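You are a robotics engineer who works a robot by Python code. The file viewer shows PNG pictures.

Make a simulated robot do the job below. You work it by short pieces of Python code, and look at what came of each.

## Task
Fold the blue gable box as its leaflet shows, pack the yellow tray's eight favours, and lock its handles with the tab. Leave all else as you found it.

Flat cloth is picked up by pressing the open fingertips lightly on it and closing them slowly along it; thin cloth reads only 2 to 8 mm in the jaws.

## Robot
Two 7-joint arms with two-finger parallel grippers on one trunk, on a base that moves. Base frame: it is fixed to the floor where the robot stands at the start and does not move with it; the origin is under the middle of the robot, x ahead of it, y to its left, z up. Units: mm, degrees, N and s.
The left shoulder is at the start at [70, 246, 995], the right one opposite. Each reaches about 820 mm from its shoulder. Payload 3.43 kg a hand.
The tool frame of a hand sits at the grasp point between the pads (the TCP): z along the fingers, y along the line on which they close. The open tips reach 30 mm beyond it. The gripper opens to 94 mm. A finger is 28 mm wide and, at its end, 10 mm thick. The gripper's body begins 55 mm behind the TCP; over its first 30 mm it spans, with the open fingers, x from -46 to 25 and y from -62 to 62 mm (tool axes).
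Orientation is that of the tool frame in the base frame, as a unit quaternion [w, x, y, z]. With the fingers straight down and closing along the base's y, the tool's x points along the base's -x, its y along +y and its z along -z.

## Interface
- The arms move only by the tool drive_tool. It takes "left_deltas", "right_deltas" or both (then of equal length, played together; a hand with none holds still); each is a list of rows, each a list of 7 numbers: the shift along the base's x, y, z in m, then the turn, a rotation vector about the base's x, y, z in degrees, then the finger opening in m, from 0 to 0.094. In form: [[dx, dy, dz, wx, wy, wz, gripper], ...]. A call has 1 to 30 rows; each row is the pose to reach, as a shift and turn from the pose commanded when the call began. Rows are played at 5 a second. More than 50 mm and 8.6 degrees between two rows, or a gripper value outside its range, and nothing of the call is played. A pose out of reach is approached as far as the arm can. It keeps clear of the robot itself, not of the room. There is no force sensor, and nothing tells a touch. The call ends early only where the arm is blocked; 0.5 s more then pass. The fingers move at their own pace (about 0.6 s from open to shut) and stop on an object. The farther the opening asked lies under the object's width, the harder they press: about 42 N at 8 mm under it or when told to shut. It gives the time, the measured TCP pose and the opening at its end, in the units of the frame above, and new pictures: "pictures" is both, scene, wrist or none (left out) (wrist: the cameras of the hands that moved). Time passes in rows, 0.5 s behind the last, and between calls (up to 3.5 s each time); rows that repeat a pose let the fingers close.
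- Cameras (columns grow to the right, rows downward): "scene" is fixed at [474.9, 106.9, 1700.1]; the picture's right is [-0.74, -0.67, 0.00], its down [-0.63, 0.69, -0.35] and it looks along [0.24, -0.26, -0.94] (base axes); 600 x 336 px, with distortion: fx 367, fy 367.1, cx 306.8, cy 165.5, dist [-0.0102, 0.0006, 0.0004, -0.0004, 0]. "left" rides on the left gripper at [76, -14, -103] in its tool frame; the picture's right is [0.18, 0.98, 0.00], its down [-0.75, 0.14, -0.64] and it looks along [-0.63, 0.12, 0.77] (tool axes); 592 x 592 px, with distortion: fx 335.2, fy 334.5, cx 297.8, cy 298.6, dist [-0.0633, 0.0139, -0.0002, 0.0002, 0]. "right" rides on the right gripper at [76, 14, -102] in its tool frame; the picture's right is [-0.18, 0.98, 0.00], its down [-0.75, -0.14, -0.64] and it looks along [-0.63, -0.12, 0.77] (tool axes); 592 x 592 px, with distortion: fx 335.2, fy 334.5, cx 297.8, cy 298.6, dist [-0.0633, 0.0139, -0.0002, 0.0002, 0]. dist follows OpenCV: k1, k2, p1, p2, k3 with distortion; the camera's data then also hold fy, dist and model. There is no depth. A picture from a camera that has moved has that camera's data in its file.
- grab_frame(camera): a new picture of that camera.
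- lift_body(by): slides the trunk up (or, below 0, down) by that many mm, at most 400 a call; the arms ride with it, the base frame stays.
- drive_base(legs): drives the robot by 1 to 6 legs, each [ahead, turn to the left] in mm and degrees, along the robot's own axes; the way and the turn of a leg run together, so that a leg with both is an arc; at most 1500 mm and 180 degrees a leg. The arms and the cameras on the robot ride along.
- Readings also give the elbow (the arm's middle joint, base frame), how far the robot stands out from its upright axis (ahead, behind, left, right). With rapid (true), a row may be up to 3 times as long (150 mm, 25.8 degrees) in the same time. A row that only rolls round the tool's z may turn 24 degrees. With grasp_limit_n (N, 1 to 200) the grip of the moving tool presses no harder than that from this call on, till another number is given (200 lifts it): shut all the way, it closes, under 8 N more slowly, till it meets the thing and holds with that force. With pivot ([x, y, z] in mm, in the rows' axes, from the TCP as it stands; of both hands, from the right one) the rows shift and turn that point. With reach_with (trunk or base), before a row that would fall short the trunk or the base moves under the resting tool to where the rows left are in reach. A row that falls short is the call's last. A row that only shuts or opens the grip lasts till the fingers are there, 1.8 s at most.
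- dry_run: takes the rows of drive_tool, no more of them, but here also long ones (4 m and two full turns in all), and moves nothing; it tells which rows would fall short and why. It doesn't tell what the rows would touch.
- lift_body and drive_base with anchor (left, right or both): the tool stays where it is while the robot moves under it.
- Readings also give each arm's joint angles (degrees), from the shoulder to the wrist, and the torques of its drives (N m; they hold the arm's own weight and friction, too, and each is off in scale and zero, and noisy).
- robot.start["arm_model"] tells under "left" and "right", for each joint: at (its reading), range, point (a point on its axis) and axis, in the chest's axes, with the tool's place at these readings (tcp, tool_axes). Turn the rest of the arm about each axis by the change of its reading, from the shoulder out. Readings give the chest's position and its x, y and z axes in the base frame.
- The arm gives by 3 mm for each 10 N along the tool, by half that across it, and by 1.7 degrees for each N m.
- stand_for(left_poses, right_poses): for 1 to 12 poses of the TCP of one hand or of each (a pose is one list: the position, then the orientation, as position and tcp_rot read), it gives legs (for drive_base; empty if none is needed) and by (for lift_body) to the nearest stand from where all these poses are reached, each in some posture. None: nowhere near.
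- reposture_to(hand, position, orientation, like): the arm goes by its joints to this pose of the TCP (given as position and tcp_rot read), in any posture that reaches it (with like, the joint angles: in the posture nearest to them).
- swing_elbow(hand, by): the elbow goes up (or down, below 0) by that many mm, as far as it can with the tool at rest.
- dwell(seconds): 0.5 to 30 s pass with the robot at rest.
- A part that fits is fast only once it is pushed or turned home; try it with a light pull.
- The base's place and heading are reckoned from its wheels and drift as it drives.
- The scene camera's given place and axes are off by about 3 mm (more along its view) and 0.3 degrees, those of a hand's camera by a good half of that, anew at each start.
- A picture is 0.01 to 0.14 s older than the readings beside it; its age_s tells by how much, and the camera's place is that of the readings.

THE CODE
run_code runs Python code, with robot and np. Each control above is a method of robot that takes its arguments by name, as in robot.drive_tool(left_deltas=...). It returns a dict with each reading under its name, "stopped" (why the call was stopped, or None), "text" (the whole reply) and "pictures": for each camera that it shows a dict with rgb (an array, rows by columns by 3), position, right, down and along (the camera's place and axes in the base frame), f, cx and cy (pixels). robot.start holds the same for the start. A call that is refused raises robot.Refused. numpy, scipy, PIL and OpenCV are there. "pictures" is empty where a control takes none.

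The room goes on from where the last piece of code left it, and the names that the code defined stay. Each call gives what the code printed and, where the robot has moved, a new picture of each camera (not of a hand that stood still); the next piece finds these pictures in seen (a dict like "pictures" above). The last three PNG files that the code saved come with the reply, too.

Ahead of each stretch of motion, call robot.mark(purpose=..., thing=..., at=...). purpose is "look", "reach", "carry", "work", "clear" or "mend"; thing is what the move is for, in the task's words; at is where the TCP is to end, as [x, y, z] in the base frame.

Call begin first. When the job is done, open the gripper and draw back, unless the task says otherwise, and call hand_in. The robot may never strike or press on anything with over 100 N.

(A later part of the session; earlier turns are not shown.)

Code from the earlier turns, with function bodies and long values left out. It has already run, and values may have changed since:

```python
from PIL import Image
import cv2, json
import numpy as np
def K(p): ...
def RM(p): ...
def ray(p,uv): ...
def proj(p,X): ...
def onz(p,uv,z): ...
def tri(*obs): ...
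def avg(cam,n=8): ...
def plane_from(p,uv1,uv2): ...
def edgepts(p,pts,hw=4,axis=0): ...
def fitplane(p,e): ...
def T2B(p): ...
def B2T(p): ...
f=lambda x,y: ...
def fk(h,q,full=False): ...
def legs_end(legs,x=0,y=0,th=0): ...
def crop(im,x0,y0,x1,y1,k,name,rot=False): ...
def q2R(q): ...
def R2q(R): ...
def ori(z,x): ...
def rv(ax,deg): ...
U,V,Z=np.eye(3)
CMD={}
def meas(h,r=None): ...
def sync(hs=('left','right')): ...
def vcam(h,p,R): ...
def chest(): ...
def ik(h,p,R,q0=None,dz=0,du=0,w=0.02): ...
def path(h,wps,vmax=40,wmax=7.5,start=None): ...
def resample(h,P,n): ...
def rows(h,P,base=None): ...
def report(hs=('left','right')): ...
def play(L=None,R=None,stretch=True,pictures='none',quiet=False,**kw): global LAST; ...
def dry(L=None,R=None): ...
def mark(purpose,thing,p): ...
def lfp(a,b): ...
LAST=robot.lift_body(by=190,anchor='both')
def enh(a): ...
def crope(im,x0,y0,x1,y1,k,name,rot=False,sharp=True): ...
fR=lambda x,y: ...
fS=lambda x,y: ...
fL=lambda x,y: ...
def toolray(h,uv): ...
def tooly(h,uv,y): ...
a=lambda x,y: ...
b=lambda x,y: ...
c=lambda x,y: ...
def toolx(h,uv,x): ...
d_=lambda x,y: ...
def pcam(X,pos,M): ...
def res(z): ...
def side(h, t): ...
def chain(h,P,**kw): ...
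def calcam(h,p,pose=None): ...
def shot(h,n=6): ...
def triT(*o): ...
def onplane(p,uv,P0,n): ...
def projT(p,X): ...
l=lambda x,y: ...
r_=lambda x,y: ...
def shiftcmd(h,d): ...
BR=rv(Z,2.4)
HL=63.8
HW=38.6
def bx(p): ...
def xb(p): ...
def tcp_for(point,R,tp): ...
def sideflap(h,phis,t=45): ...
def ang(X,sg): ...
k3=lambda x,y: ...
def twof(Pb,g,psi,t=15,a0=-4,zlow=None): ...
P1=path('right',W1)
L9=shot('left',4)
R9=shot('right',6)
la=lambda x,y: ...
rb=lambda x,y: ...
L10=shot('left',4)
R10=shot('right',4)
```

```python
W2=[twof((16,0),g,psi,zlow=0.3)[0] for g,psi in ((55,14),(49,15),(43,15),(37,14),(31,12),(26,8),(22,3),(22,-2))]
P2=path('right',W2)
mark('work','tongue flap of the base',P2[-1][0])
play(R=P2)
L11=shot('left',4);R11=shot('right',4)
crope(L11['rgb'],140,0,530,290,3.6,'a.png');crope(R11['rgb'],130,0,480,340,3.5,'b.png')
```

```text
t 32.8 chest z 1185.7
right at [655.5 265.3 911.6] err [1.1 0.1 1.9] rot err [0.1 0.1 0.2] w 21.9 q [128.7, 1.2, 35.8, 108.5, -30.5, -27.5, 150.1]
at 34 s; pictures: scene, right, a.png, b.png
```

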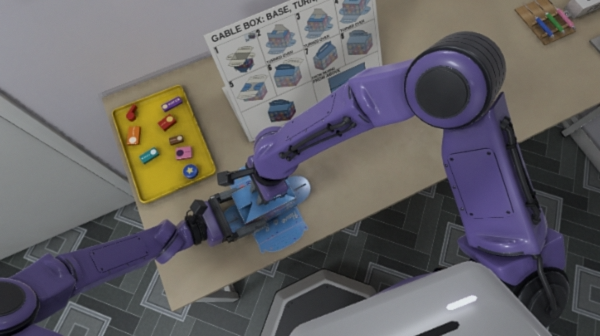

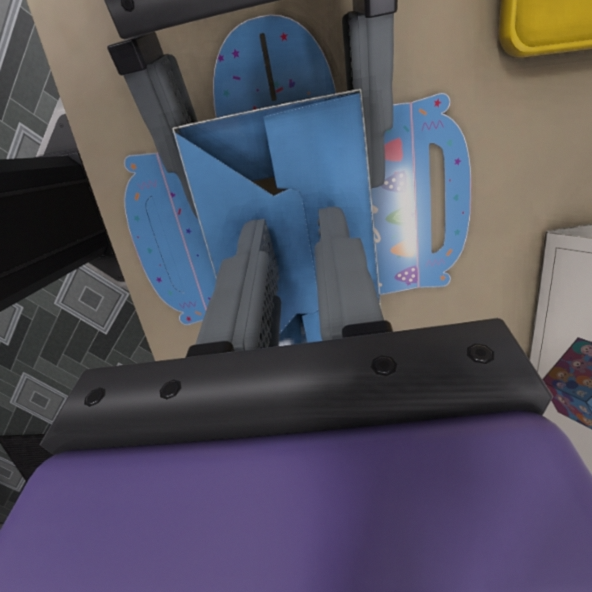

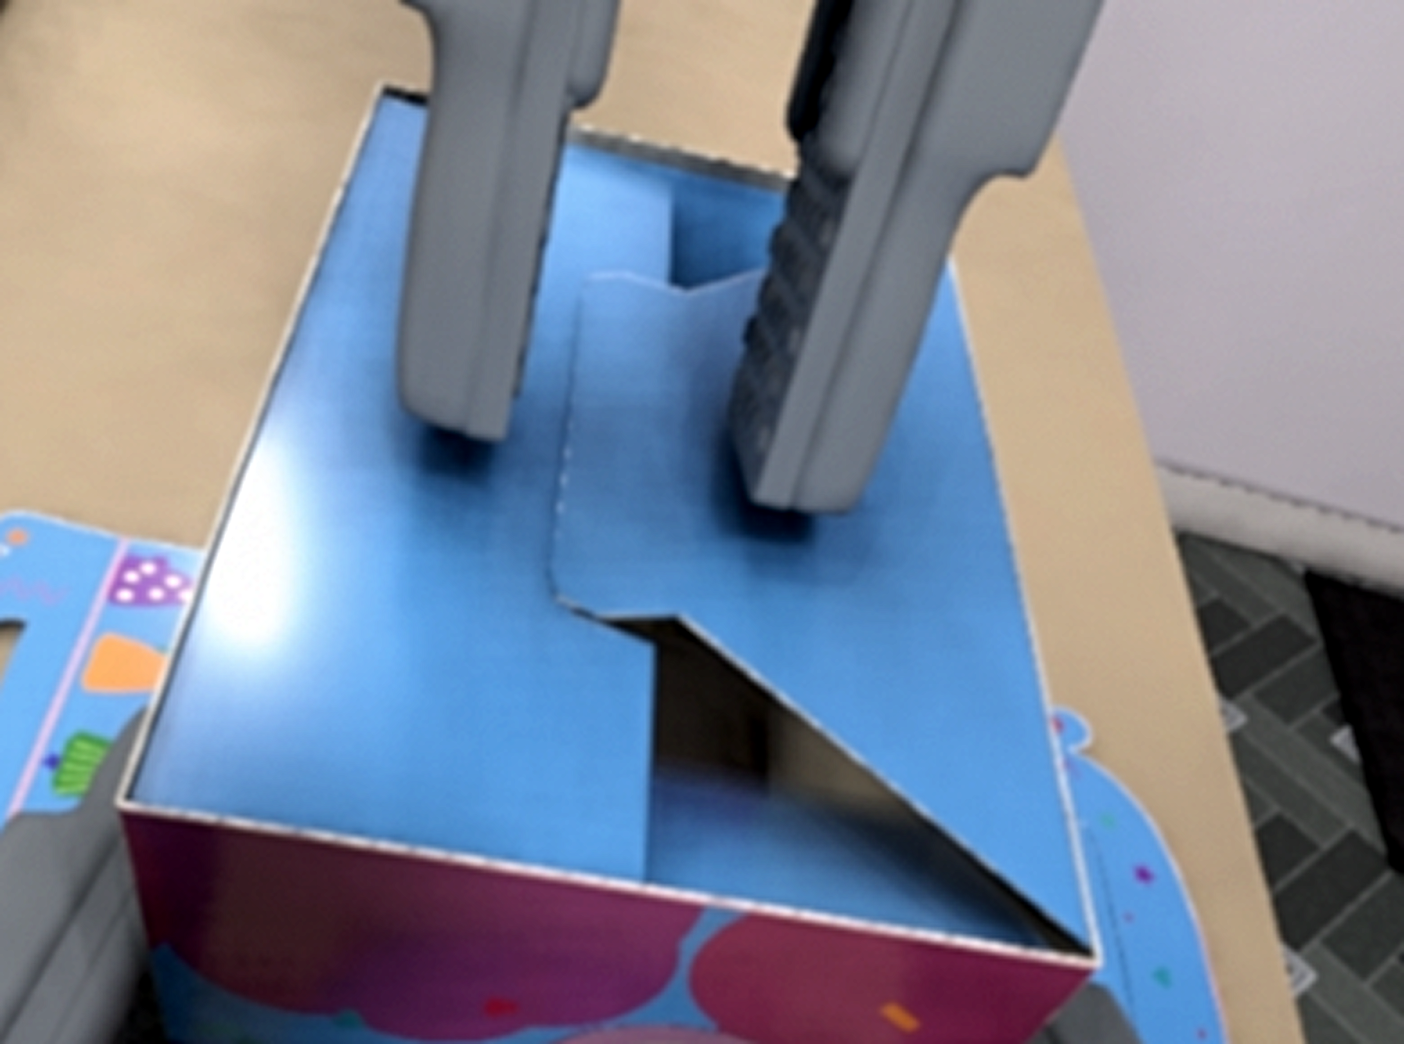

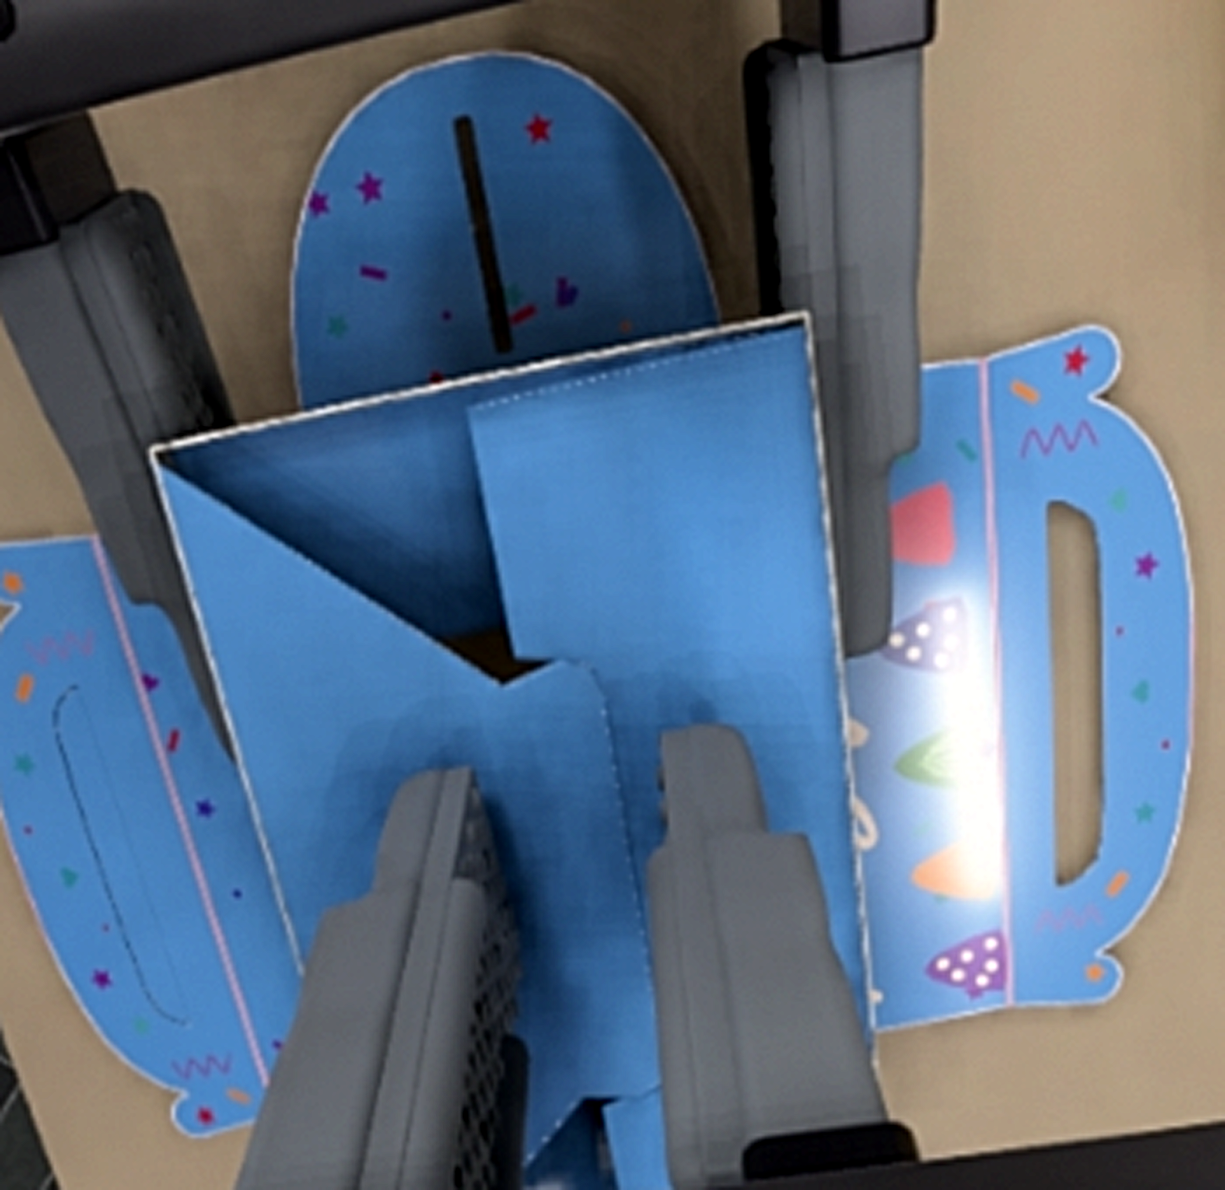

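```python
rc=lambda x,y:(130+x/3.5-.5,y/3.5-.5)
print('before: ear inner',xb(triT((L10,la(660,628)),(R10,rc(668,612)))[0]),'notch corner',xb(triT((L10,la(582,603)),(R10,rc(733,635)))[0]),xb(triT((L10,la(610,275)),(R10,rc(780,1063)))[0]),'BL',xb(triT((L10,la(122,803)),(R10,rc(990,270)))[0]),'FL',xb(triT((L10,la(1100,965)),(R10,rc(345,410)))[0]))
for n,a_,b_ in (('ear inner',(655,648),(516,655)),('neck',(680,617),(503,685)),('flare',(600,618),(565,660)),('tip',(555,597),(598,677)),('neckR',(688,293),(583,1100)),('BL',(122,803),(806,315)),('FL',(1100,965),(152,450))):
    X,e=triT((L11,la(*a_)),(R11,rc(*b_)));print(n,xb(X),e)
print(LAST['right_joint torques'])
```

```text
before: ear inner [-0.3 34.6  1.8] notch corner [ 6.9 30.5 -0.2] [  6.5 -29.8  -0.1] BL [39.3 64.6  2.6] FL [-37.6  64.6   1.3]
ear inner [ 0.5 33.3 -1.5] [0.5, 0.5]
neck [-1.6 30.1 -0.1] [0.4, 0.4]
flare [ 6.2 31.8 -0.5] [0.9, 0.9]
tip [10.1 28.9 -1.3] [0.6, 0.6]
neckR [ -2.  -29.6  -0.3] [0.7, 0.7]
BL [39.9 64.4  2.4] [0.2, 0.2]
FL [-36.9  64.2   1.1] [0.2, 0.2]
[12.67, 4.15, 2.36, -5.83, -0.33, 0.19, 0.01]
at 34 s; pictures: none, as the robot has not moved
```

```python
p,R,g=CMD['right'];PRESS0=CMD['right']
play(R=[(p+[0,0,3.5],R,g),(p+[0,0,7],R,g)])
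L12=shot('left',4);R12=shot('right',4)
crope(L12['rgb'],140,0,530,290,3.6,'a.png');crope(R12['rgb'],130,0,480,340,3.5,'b.png')
```

```text
t 36.5 chest z 1185.7
right at [654.8 265.1 916.3] err [ 0.4 -0.  -0.4] rot err [ 0.  -0.1  0.1] w 21.4 q [129.6, 1.3, 36.0, 108.9, -30.1, -27.9, 150.2]
at 37 s; pictures: scene, right, a.png, b.png
```

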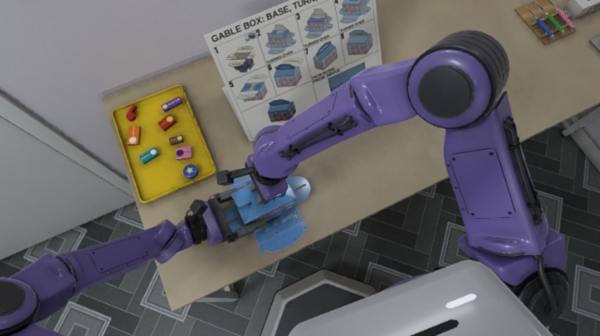

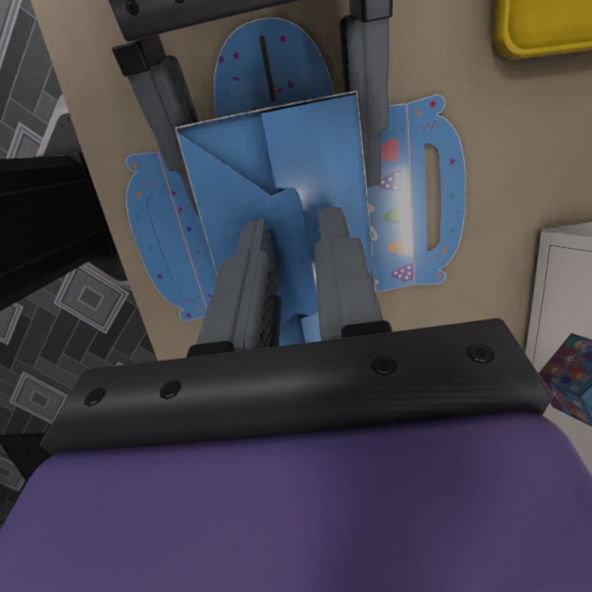

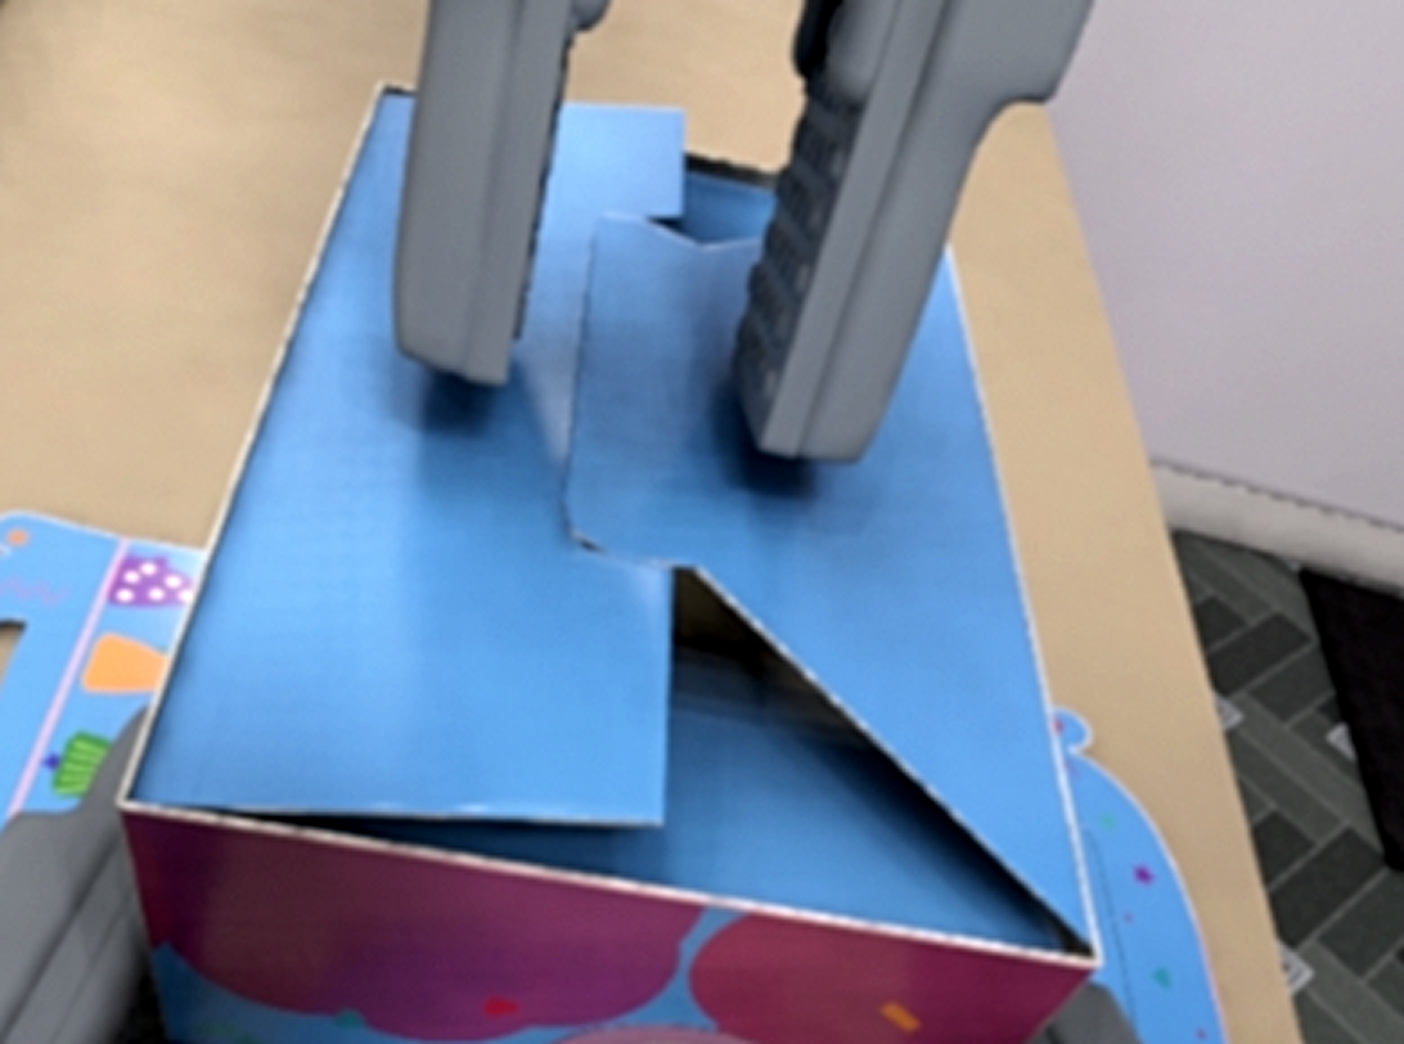

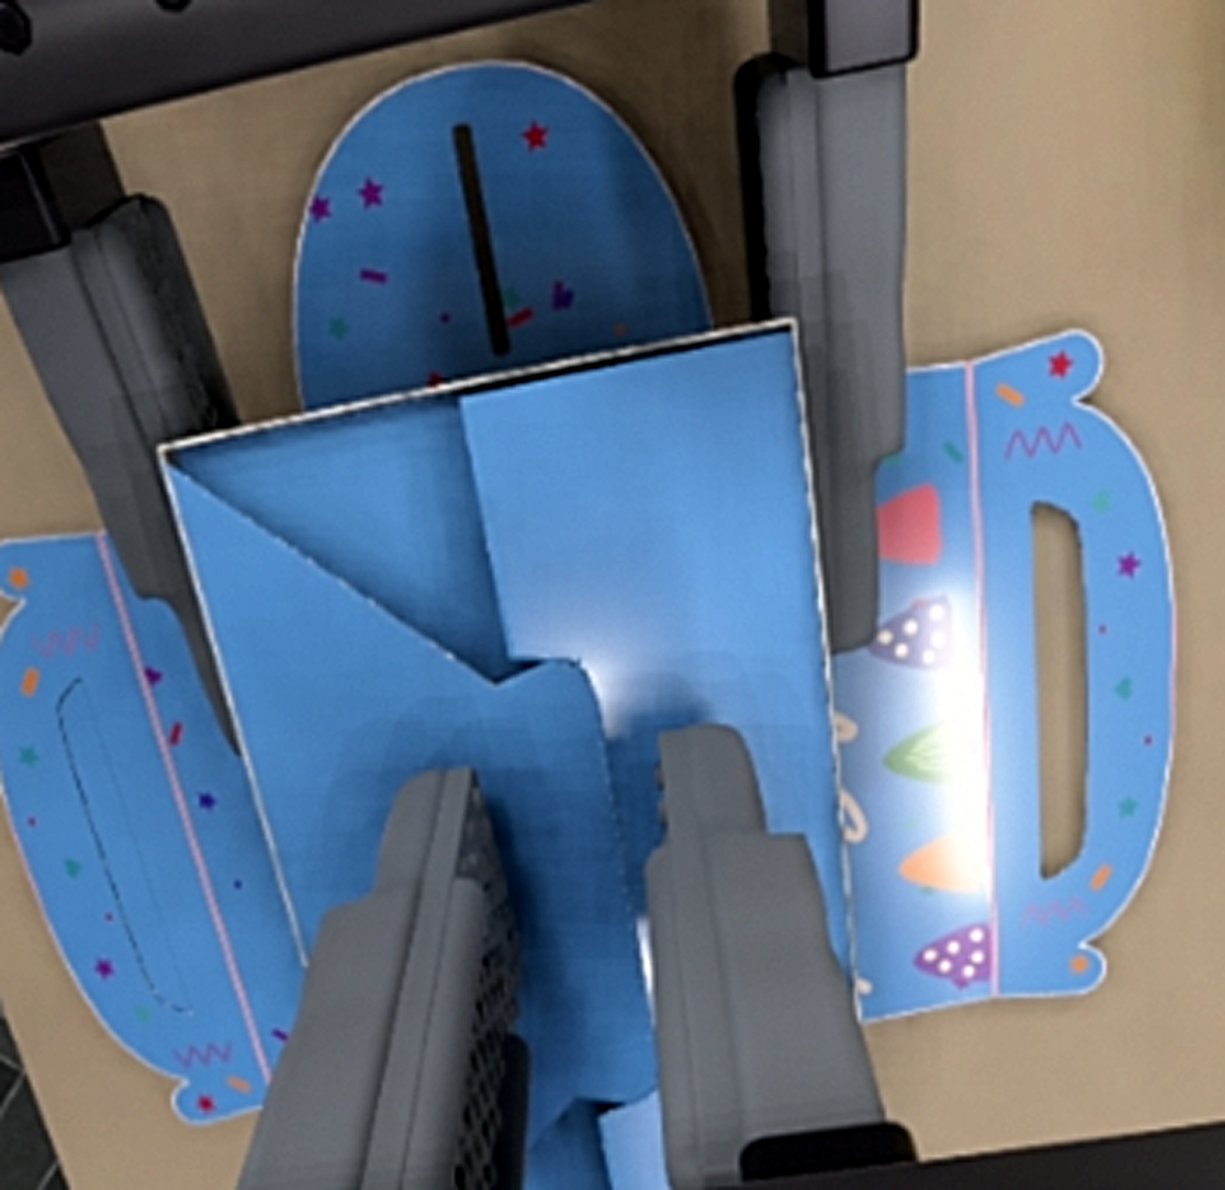

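```python
def oncyl(p,uv,P0,ax,r):
    o,d=ray(p,uv);o=B2T(o)-P0;d=B2T(d);ax=np.array(ax,float);op=o-ax*(o@ax);dp=d-ax*(d@ax)
    A,B,C=dp@dp,2*op@dp,op@op-r*r;D=B*B-4*A*C
    if D<0: return []
    return [P0+o+d*t for t in ((-B-np.sqrt(D))/(2*A),(-B+np.sqrt(D))/(2*A))]
H0=bx([0,HL,0.3])
for n,p,uv in (('flat',L10,la(800,645)),('press',L11,la(700,770)),('eased',L12,la(690,650)),('pressR',R11,rc(470,638))):
    print(n,[ang(X,1) for X in oncyl(p,uv,H0,BR.apply(U),33)])
for n,a_,b_ in (('ear inner',(673,570),(510,657)),('ear outer',(662,823),(461,398)),('neck',(696,567),(497,684))):
    X,e=triT((L12,la(*a_)),(R12,rc(*b_)));print(n,xb(X),e)
def cropg(im,x0,y0,x1,y1,k,name,gam=0.6):
    a=(enh(im[y0:y1,x0:x1])/255.)**gam*255
    Image.fromarray(cv2.resize(a.astype(np.uint8),None,fx=k,fy=k,interpolation=cv2.INTER_CUBIC)).save(name)
cropg(L12['rgb'],280,130,460,280,7,'a.png');cropg(L11['rgb'],280,130,460,280,7,'b.png')
```

```text
flat [(array([-0.5, 72.3, 32.2]), -14.8, 33.3), (array([-13.7,  30.8,  -0.3]), 90.5, 33.0)]
press [(array([ 4. , 79.3, 29.4]), -27.8, 33.3), (array([ -7.9,  34.4, -14.6]), 116.4, 32.9)]
eased [(array([ 4.1, 73.1, 32. ]), -16.2, 33.3), (array([-4.8, 30.9, -2.4]), 94.1, 33.0)]
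pressR [(array([-1.4, 37.9, 20.7]), 51.3, 33.2), (array([ -6.2,  35.2, -16.2]), 119.5, 32.9)]
ear inner [-0.3 33.4  7.6] [0.4, 0.4]
ear outer [ 0.  62.4  7.8] [0.2, 0.2]
neck [-2.7 30.4  6.1] [0.4, 0.4]
at 37 s; pictures: a.png, b.png
```

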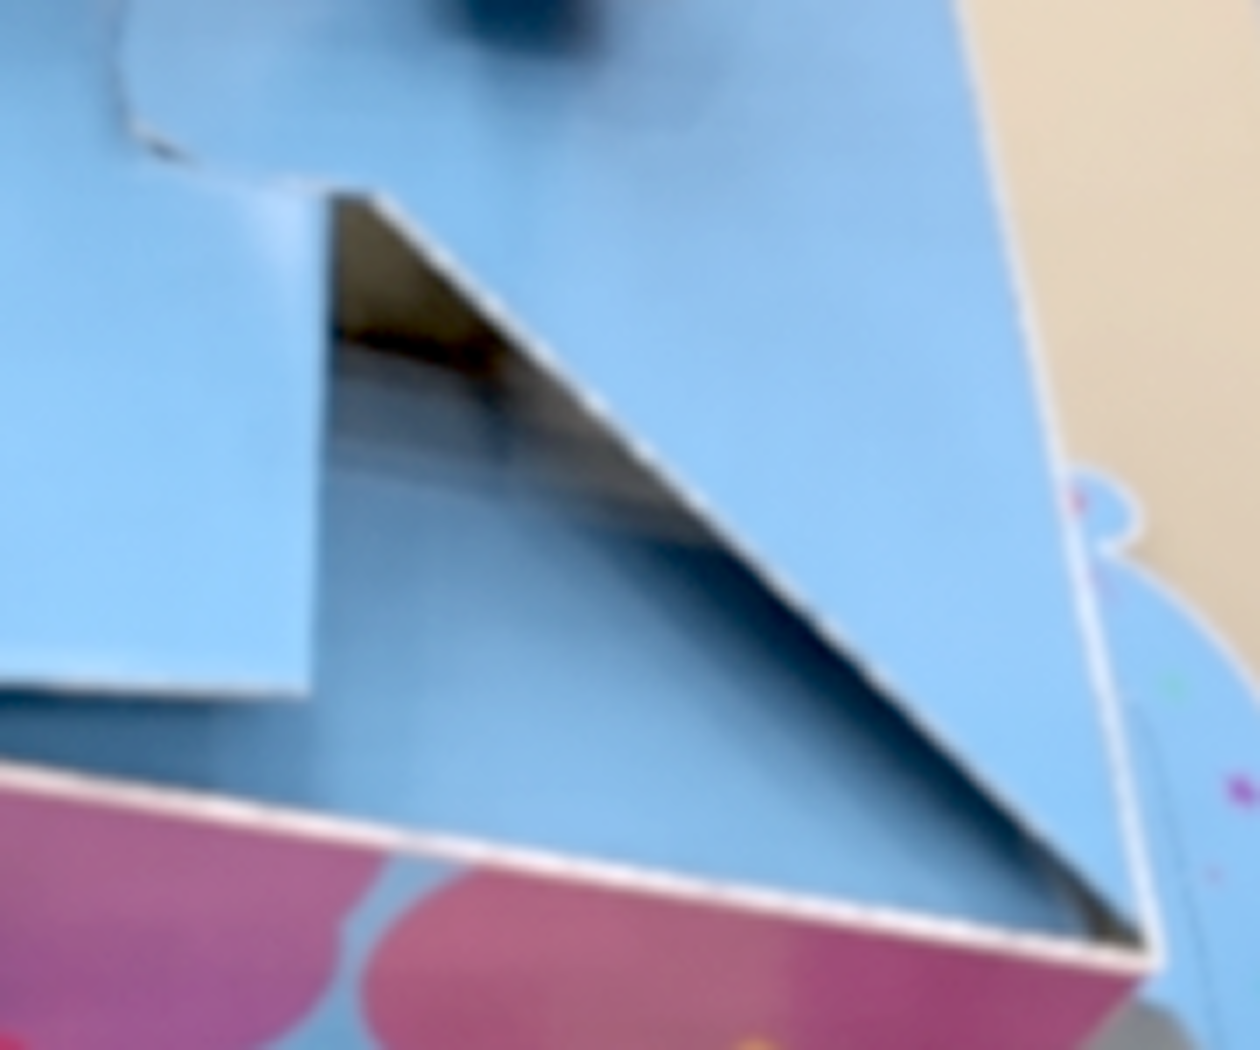

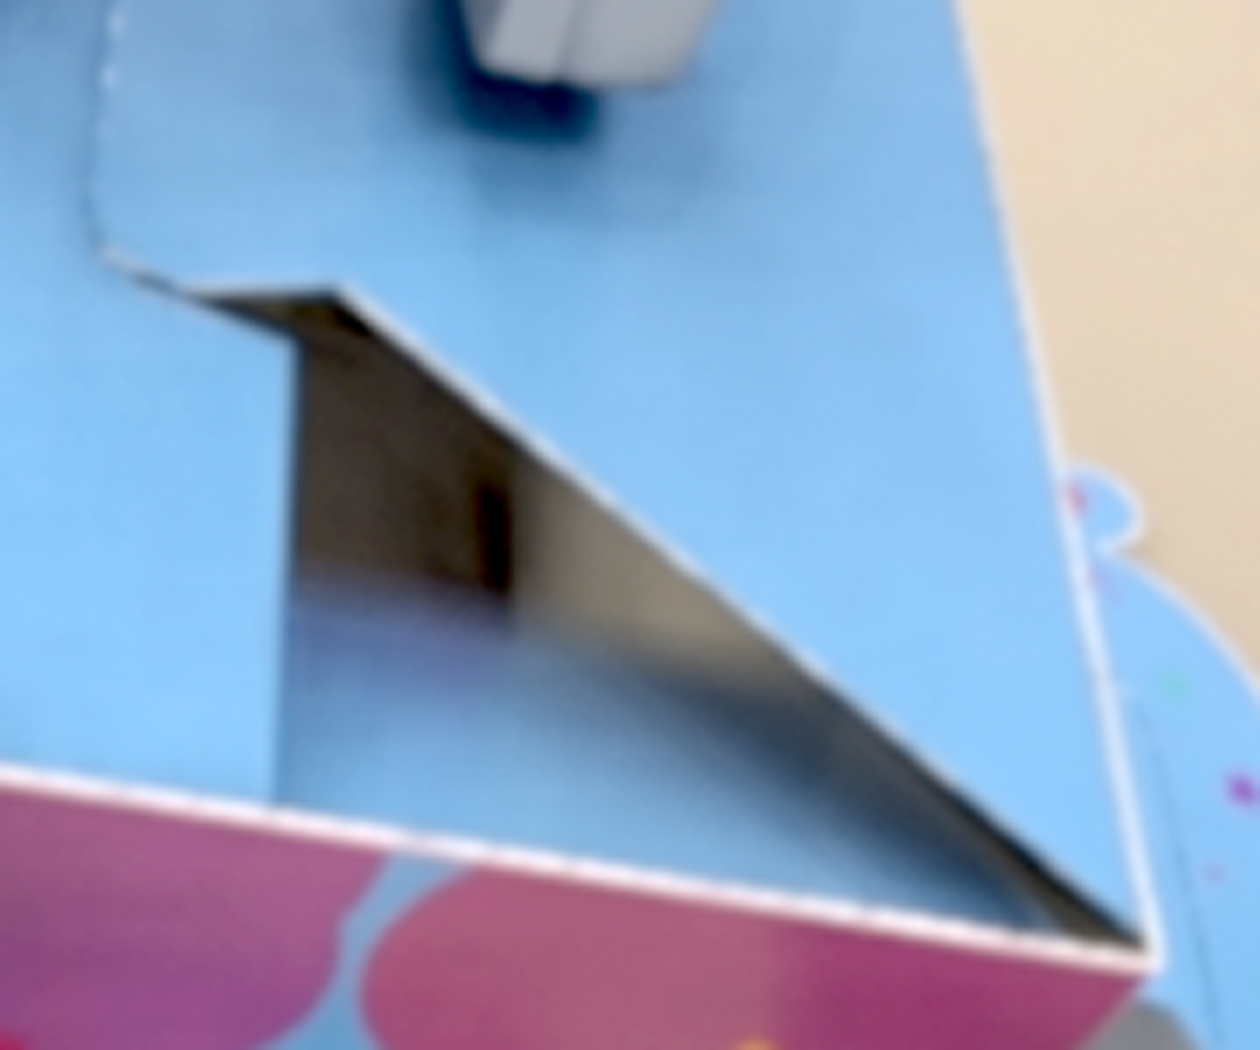

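```python
fs=[robot.grab_frame(camera='left')['pictures']['left'] for i in range(6)]
print([f['age_s'] for f in fs])
t=np.hstack([f['rgb'][130:280,280:460] for f in fs[:3]]);t2=np.hstack([f['rgb'][130:280,280:460] for f in fs[3:]])
Image.fromarray(cv2.resize(np.vstack([t,t2]),None,fx=3,fy=3,interpolation=cv2.INTER_CUBIC)).save('a.png')
```

```text
[0.022, 0.022, 0.022, 0.022, 0.022, 0.022]
at 37 s; pictures: a.png
```

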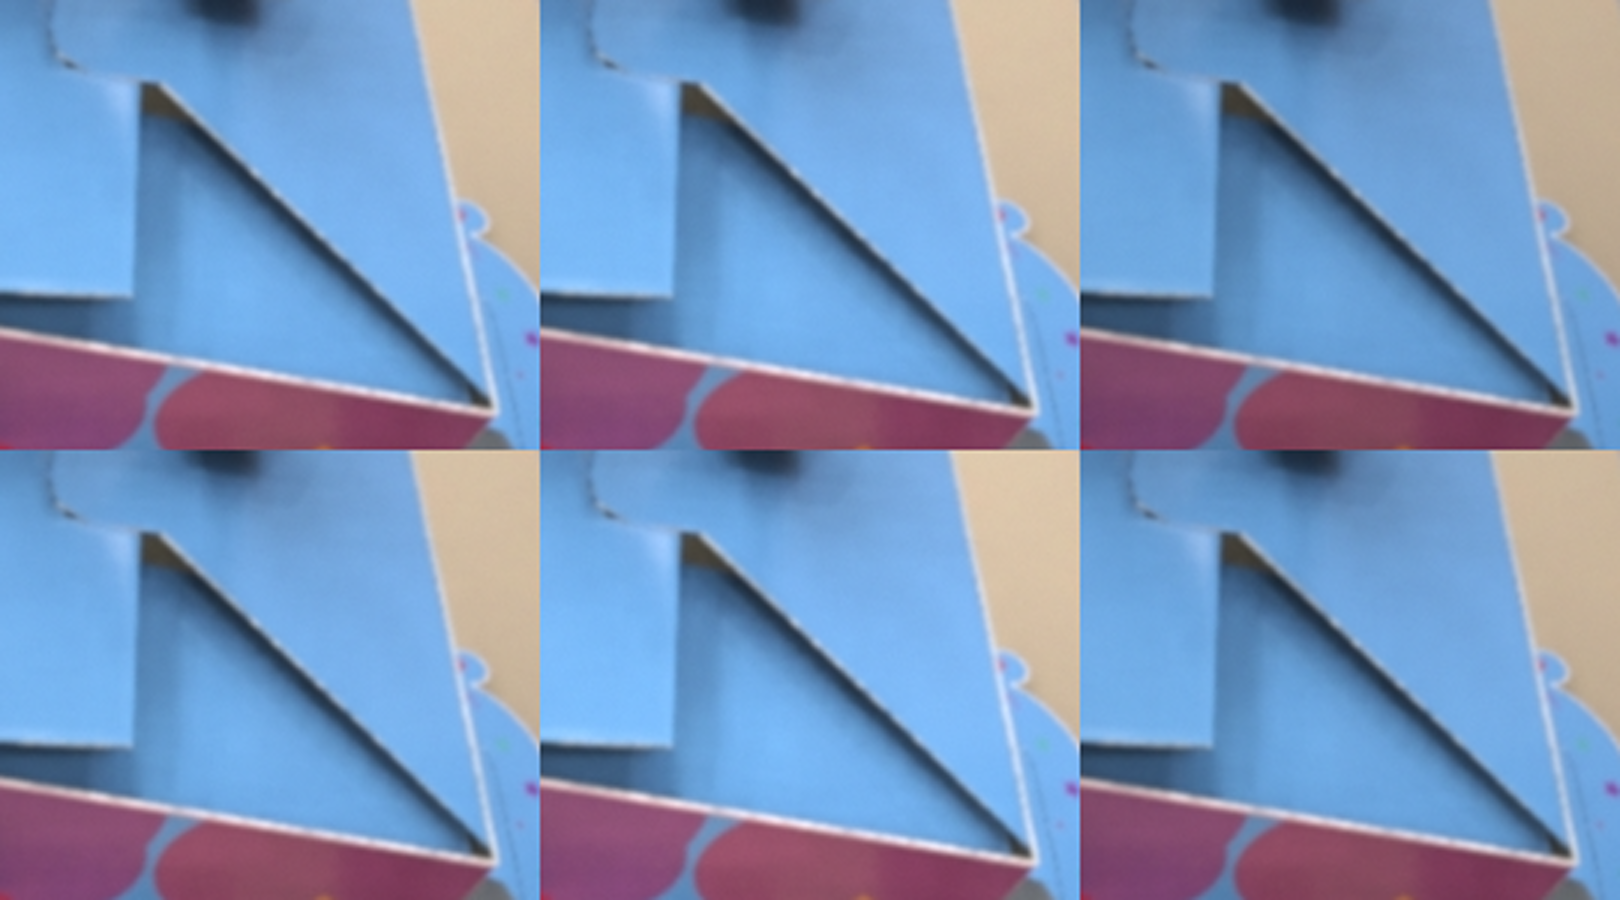

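```python
L12b=shot('left',2)
p,R,g=CMD['right']
play(R=[(p+[0,0,3.5],R,g),(p+[0,0,7],R,g)])
_=avg('left',8)
L13=shot('left',3);R13=shot('right',3)
crope(L13['rgb'],140,0,530,290,3.6,'a.png');crope(R13['rgb'],130,0,480,340,3.5,'b.png')
```

```text
t 38.0 chest z 1185.7
right at [654.7 264.5 923.3] err [ 0.3 -0.6 -0.4] rot err [ 0.  -0.1  0.2] w 21.4 q [130.5, 1.9, 36.4, 109.3, -29.4, -28.7, 150.1]
at 38 s; pictures: scene, right, a.png, b.png
```

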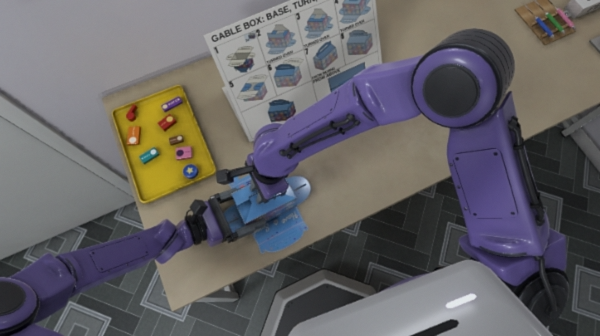

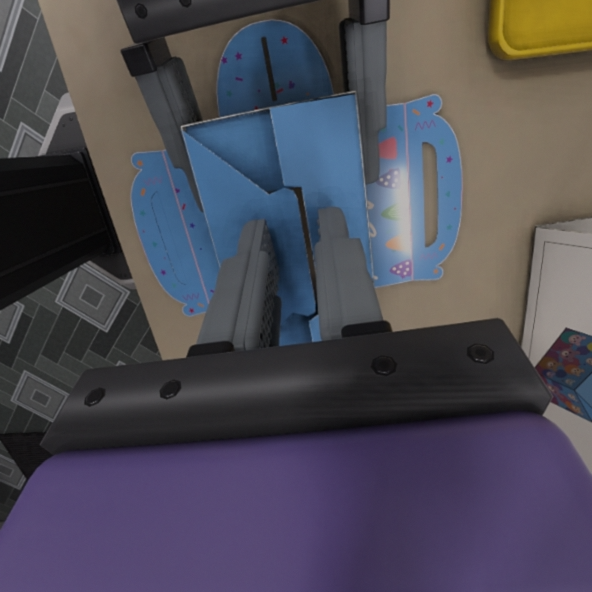

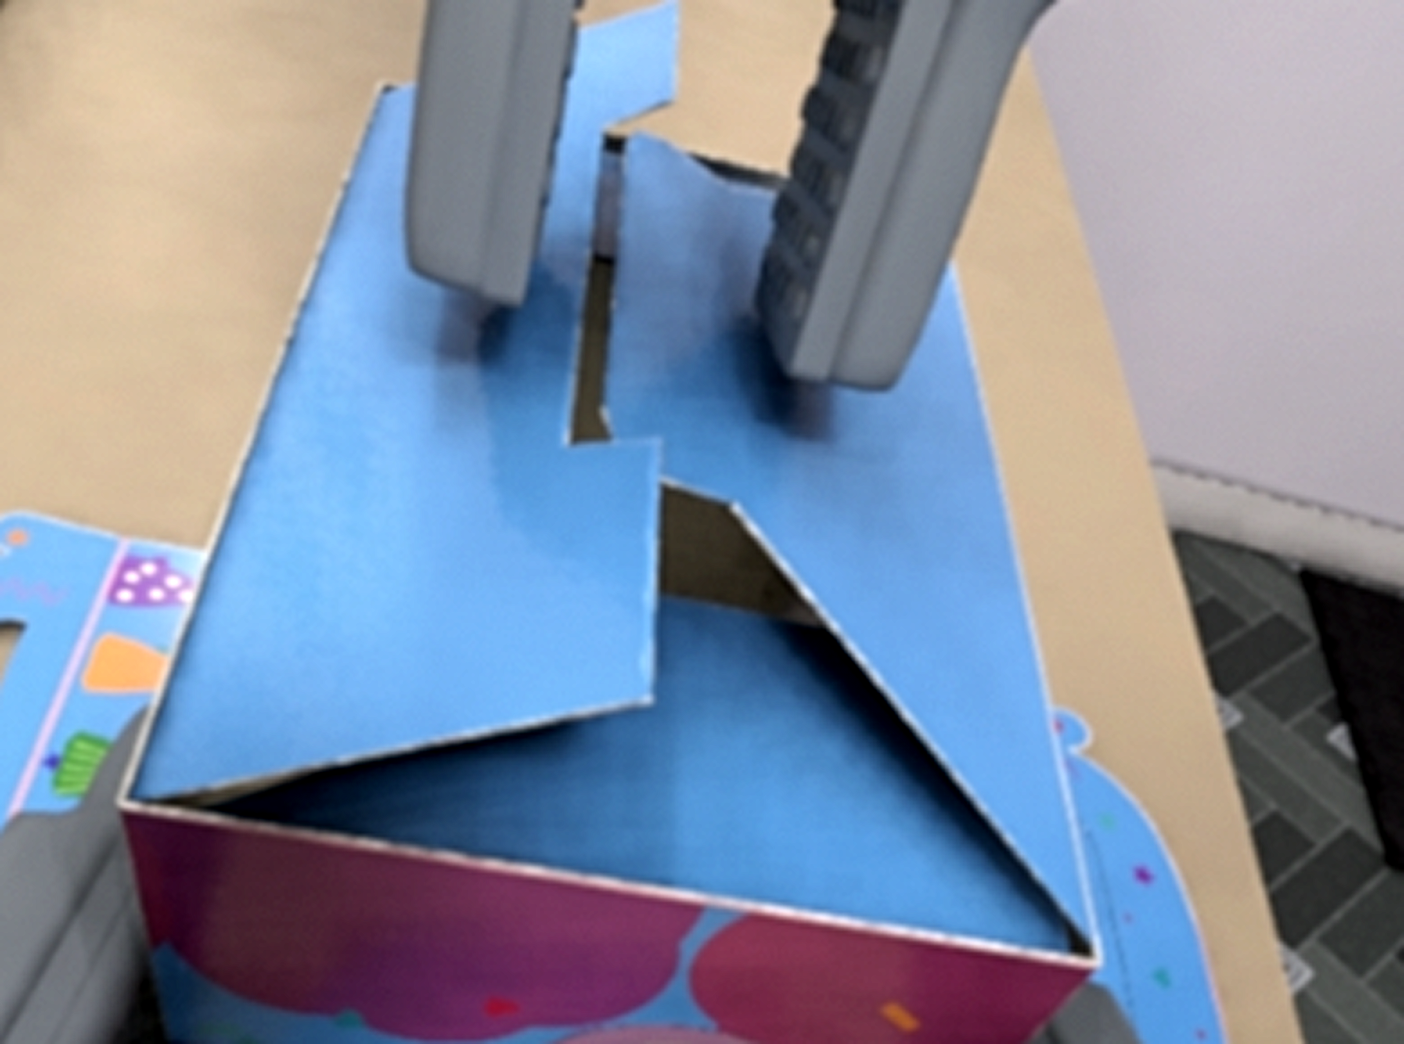

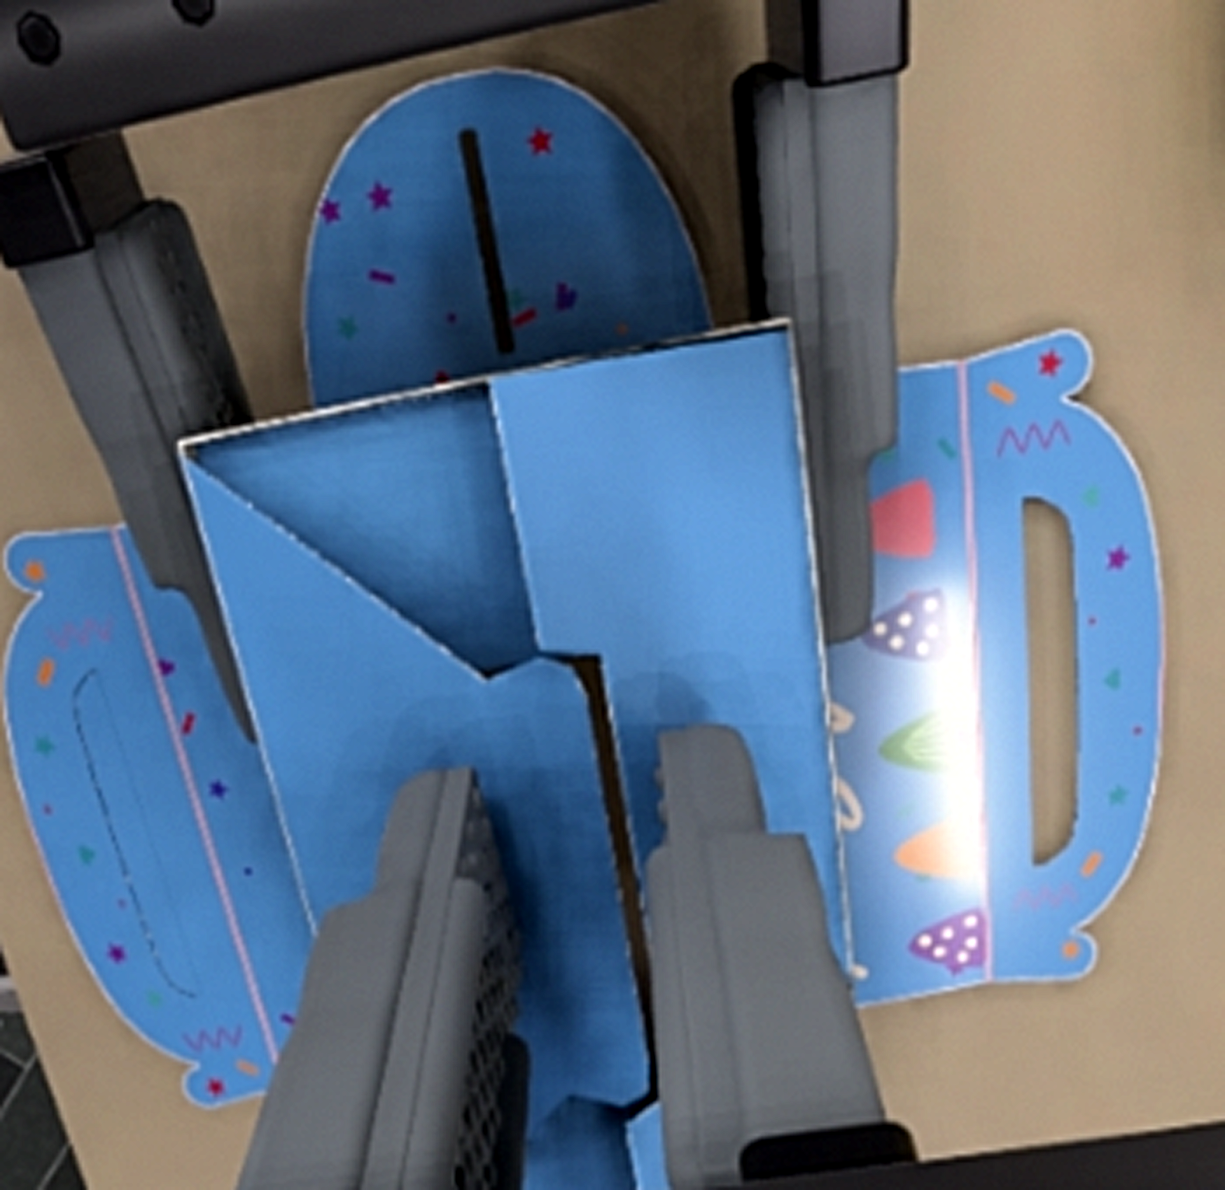

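```python
def presspose(tang,psi,g=22,bb=17.5):
    lo,hi=-40,30
    for i in range(30):
        m=(lo+hi)/2
        if twof((bb,m),g,psi)[2]>tang: lo=m
        else: hi=m
    return twof((bb,m),g,psi)[0],m
W=[twof((16,0),23,5,zlow=8)[0],twof((16,0),23,7,zlow=3.5)[0],twof((16,0),22,3,zlow=1.2)[0]]
for ta,psi in ((91,-3),(95,-7),(99,-10)):
    w,m=presspose(ta,psi);W.append(w);print(ta,psi,round(m,1))
W=[(p,R,22) for p,R,g in W]
P=path('right',W);dry(R=P)
mark('work','tongue flap of the base',P[-1][0])
play(R=P)
def settle(n=8): avg('left',n)
settle()
L14=shot('left',3);R14=shot('right',3);print(LAST['right_joint torques'])
crope(L14['rgb'],140,0,530,290,3.6,'a.png');crope(R14['rgb'],130,0,480,340,3.5,'b.png')
```

```text
91 -3 1.0
95 -7 0.9
99 -10 0.3
right 6 every row is in reach
t 40.4 chest z 1185.1
right at [651.8 264.9 907.3] err [ 0.2 -0.2 -0.4] rot err [ 0.1 -0.   0. ] w 21.4 q [135.7, -7.5, 31.4, 114.1, -35.8, -12.5, 152.7]
[12.73, 6.02, 3.12, -5.18, 0.1, 0.4, 0.12]
at 41 s; pictures: scene, right, a.png, b.png
```

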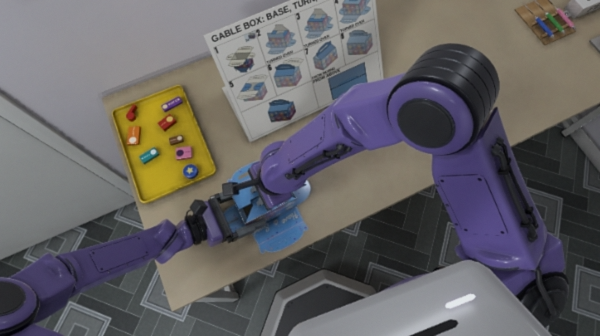

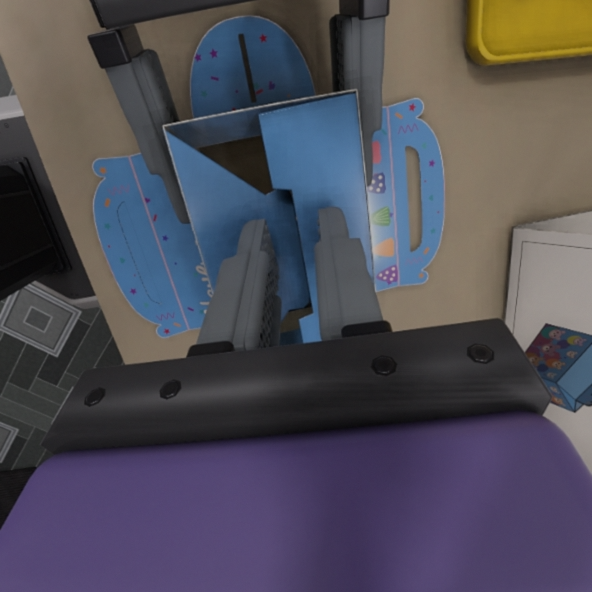

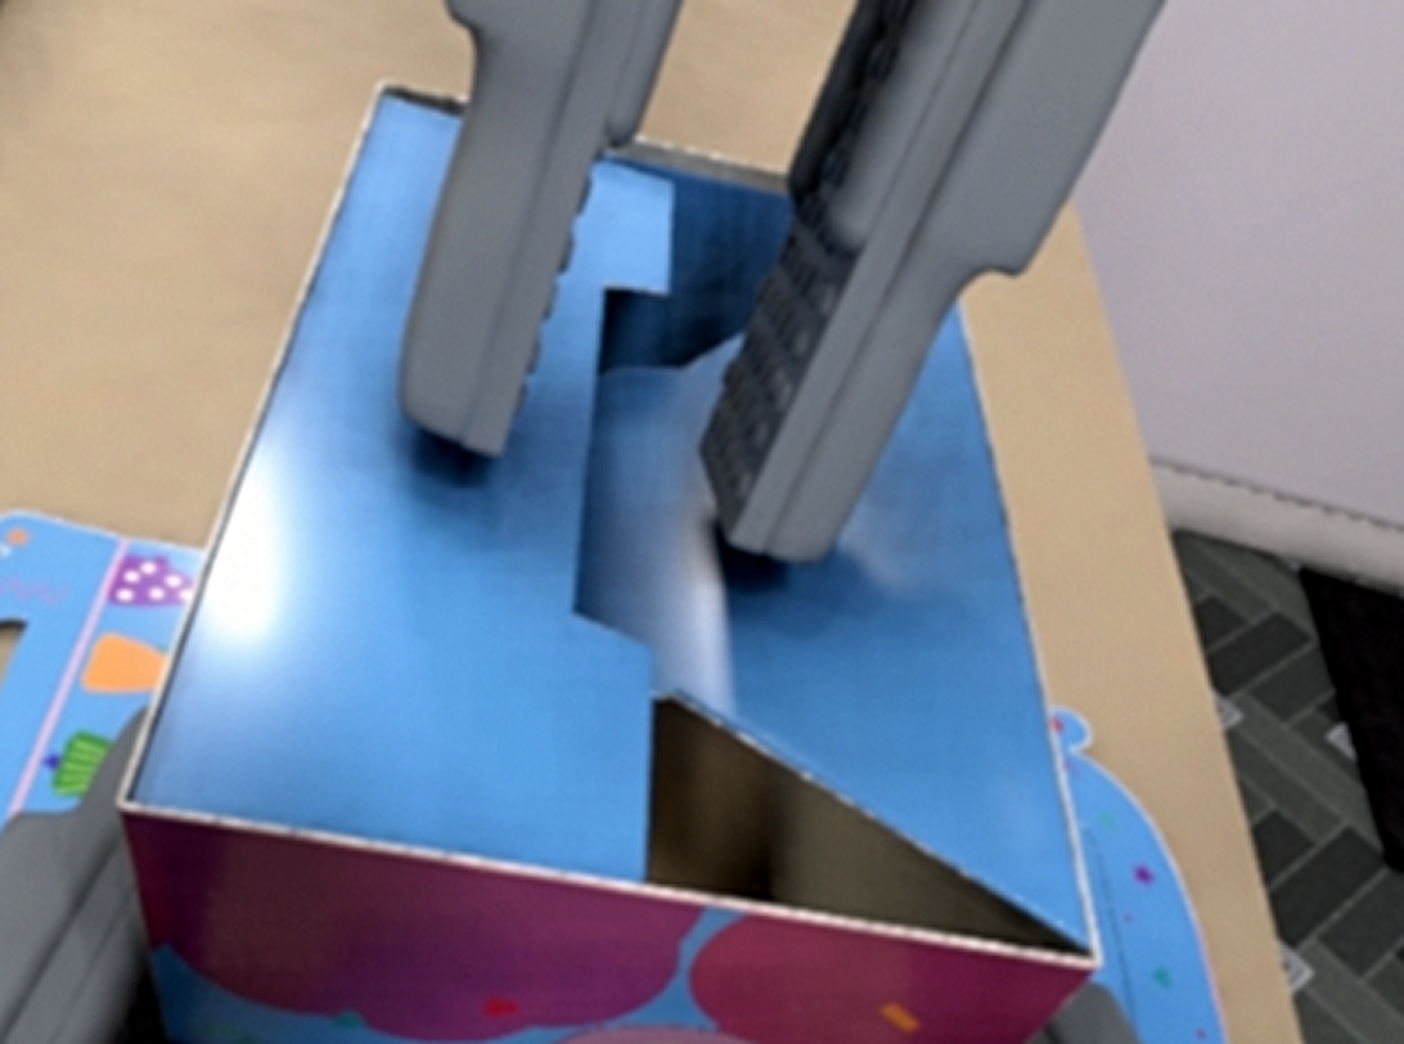

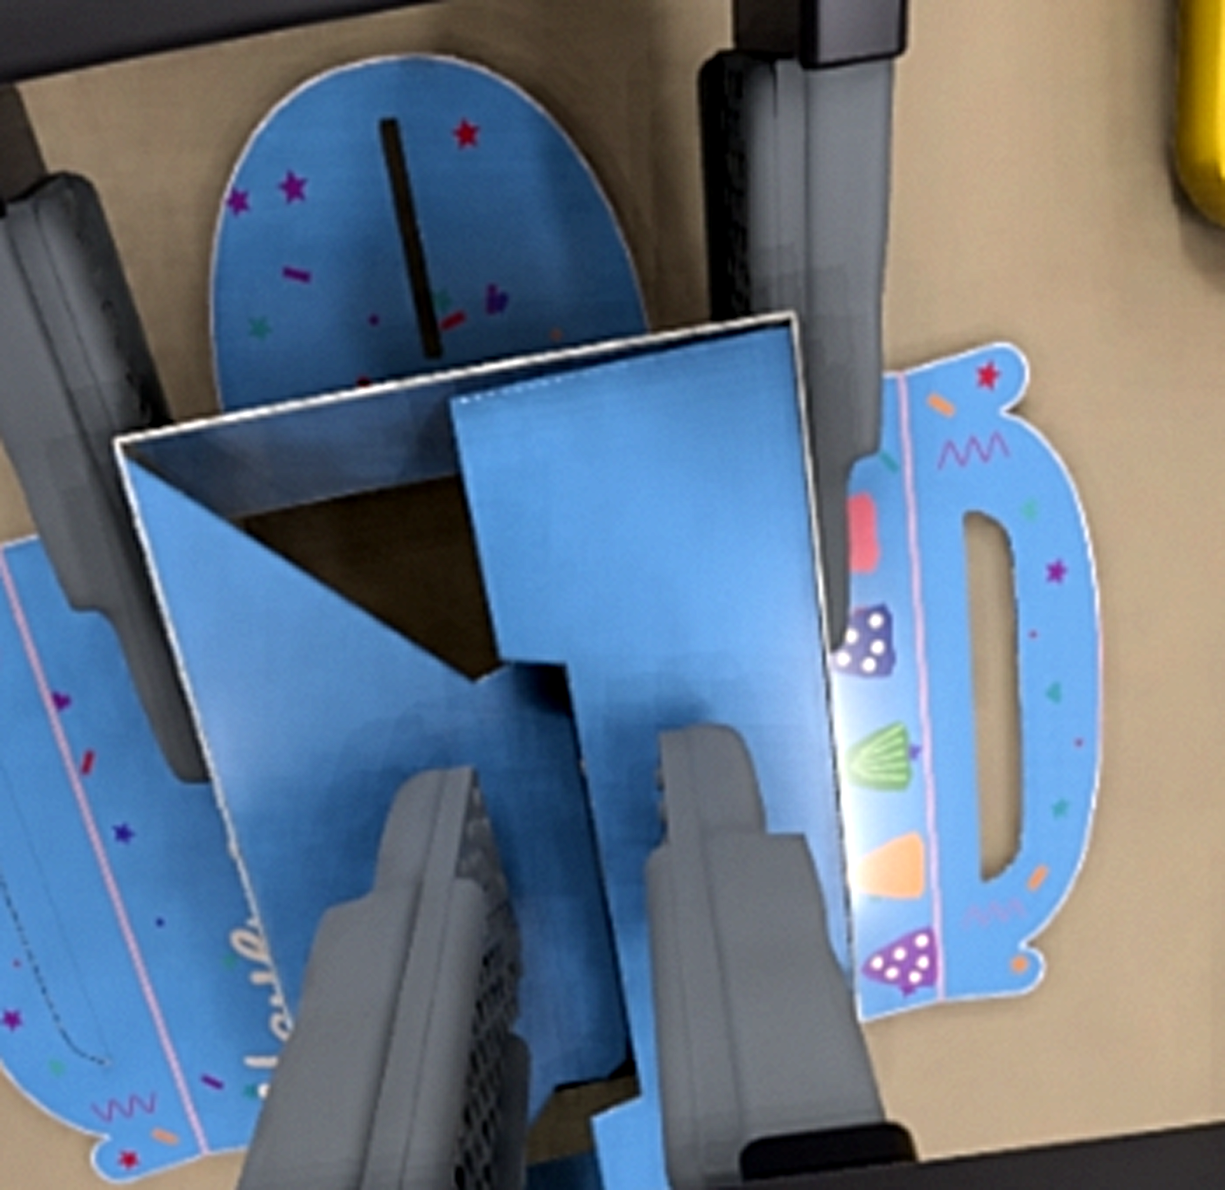

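```python
W=[twof((17,0),22,-3,zlow=1.2)[0],twof((16,0),22,0,zlow=6)[0],twof((16,0),22,0,zlow=16)[0]]
mark('clear','tongue flap of the base',W[-1][0])
play(R=path('right',W))
settle(15)
L15=shot('left',3);R15=shot('right',3)
crope(L15['rgb'],140,0,530,290,3.6,'a.png');crope(R15['rgb'],130,0,480,340,3.5,'b.png')
```

```text
t 41.9 chest z 1185.1
right at [654.6 265.5 925.3] err [-0.9  0.3 -0.5] rot err [-0.4 -0.1  0.1] w 21.4 q [129.6, 2.6, 37.4, 107.7, -26.9, -32.6, 149.8]
at 43 s; pictures: scene, right, a.png, b.png
```

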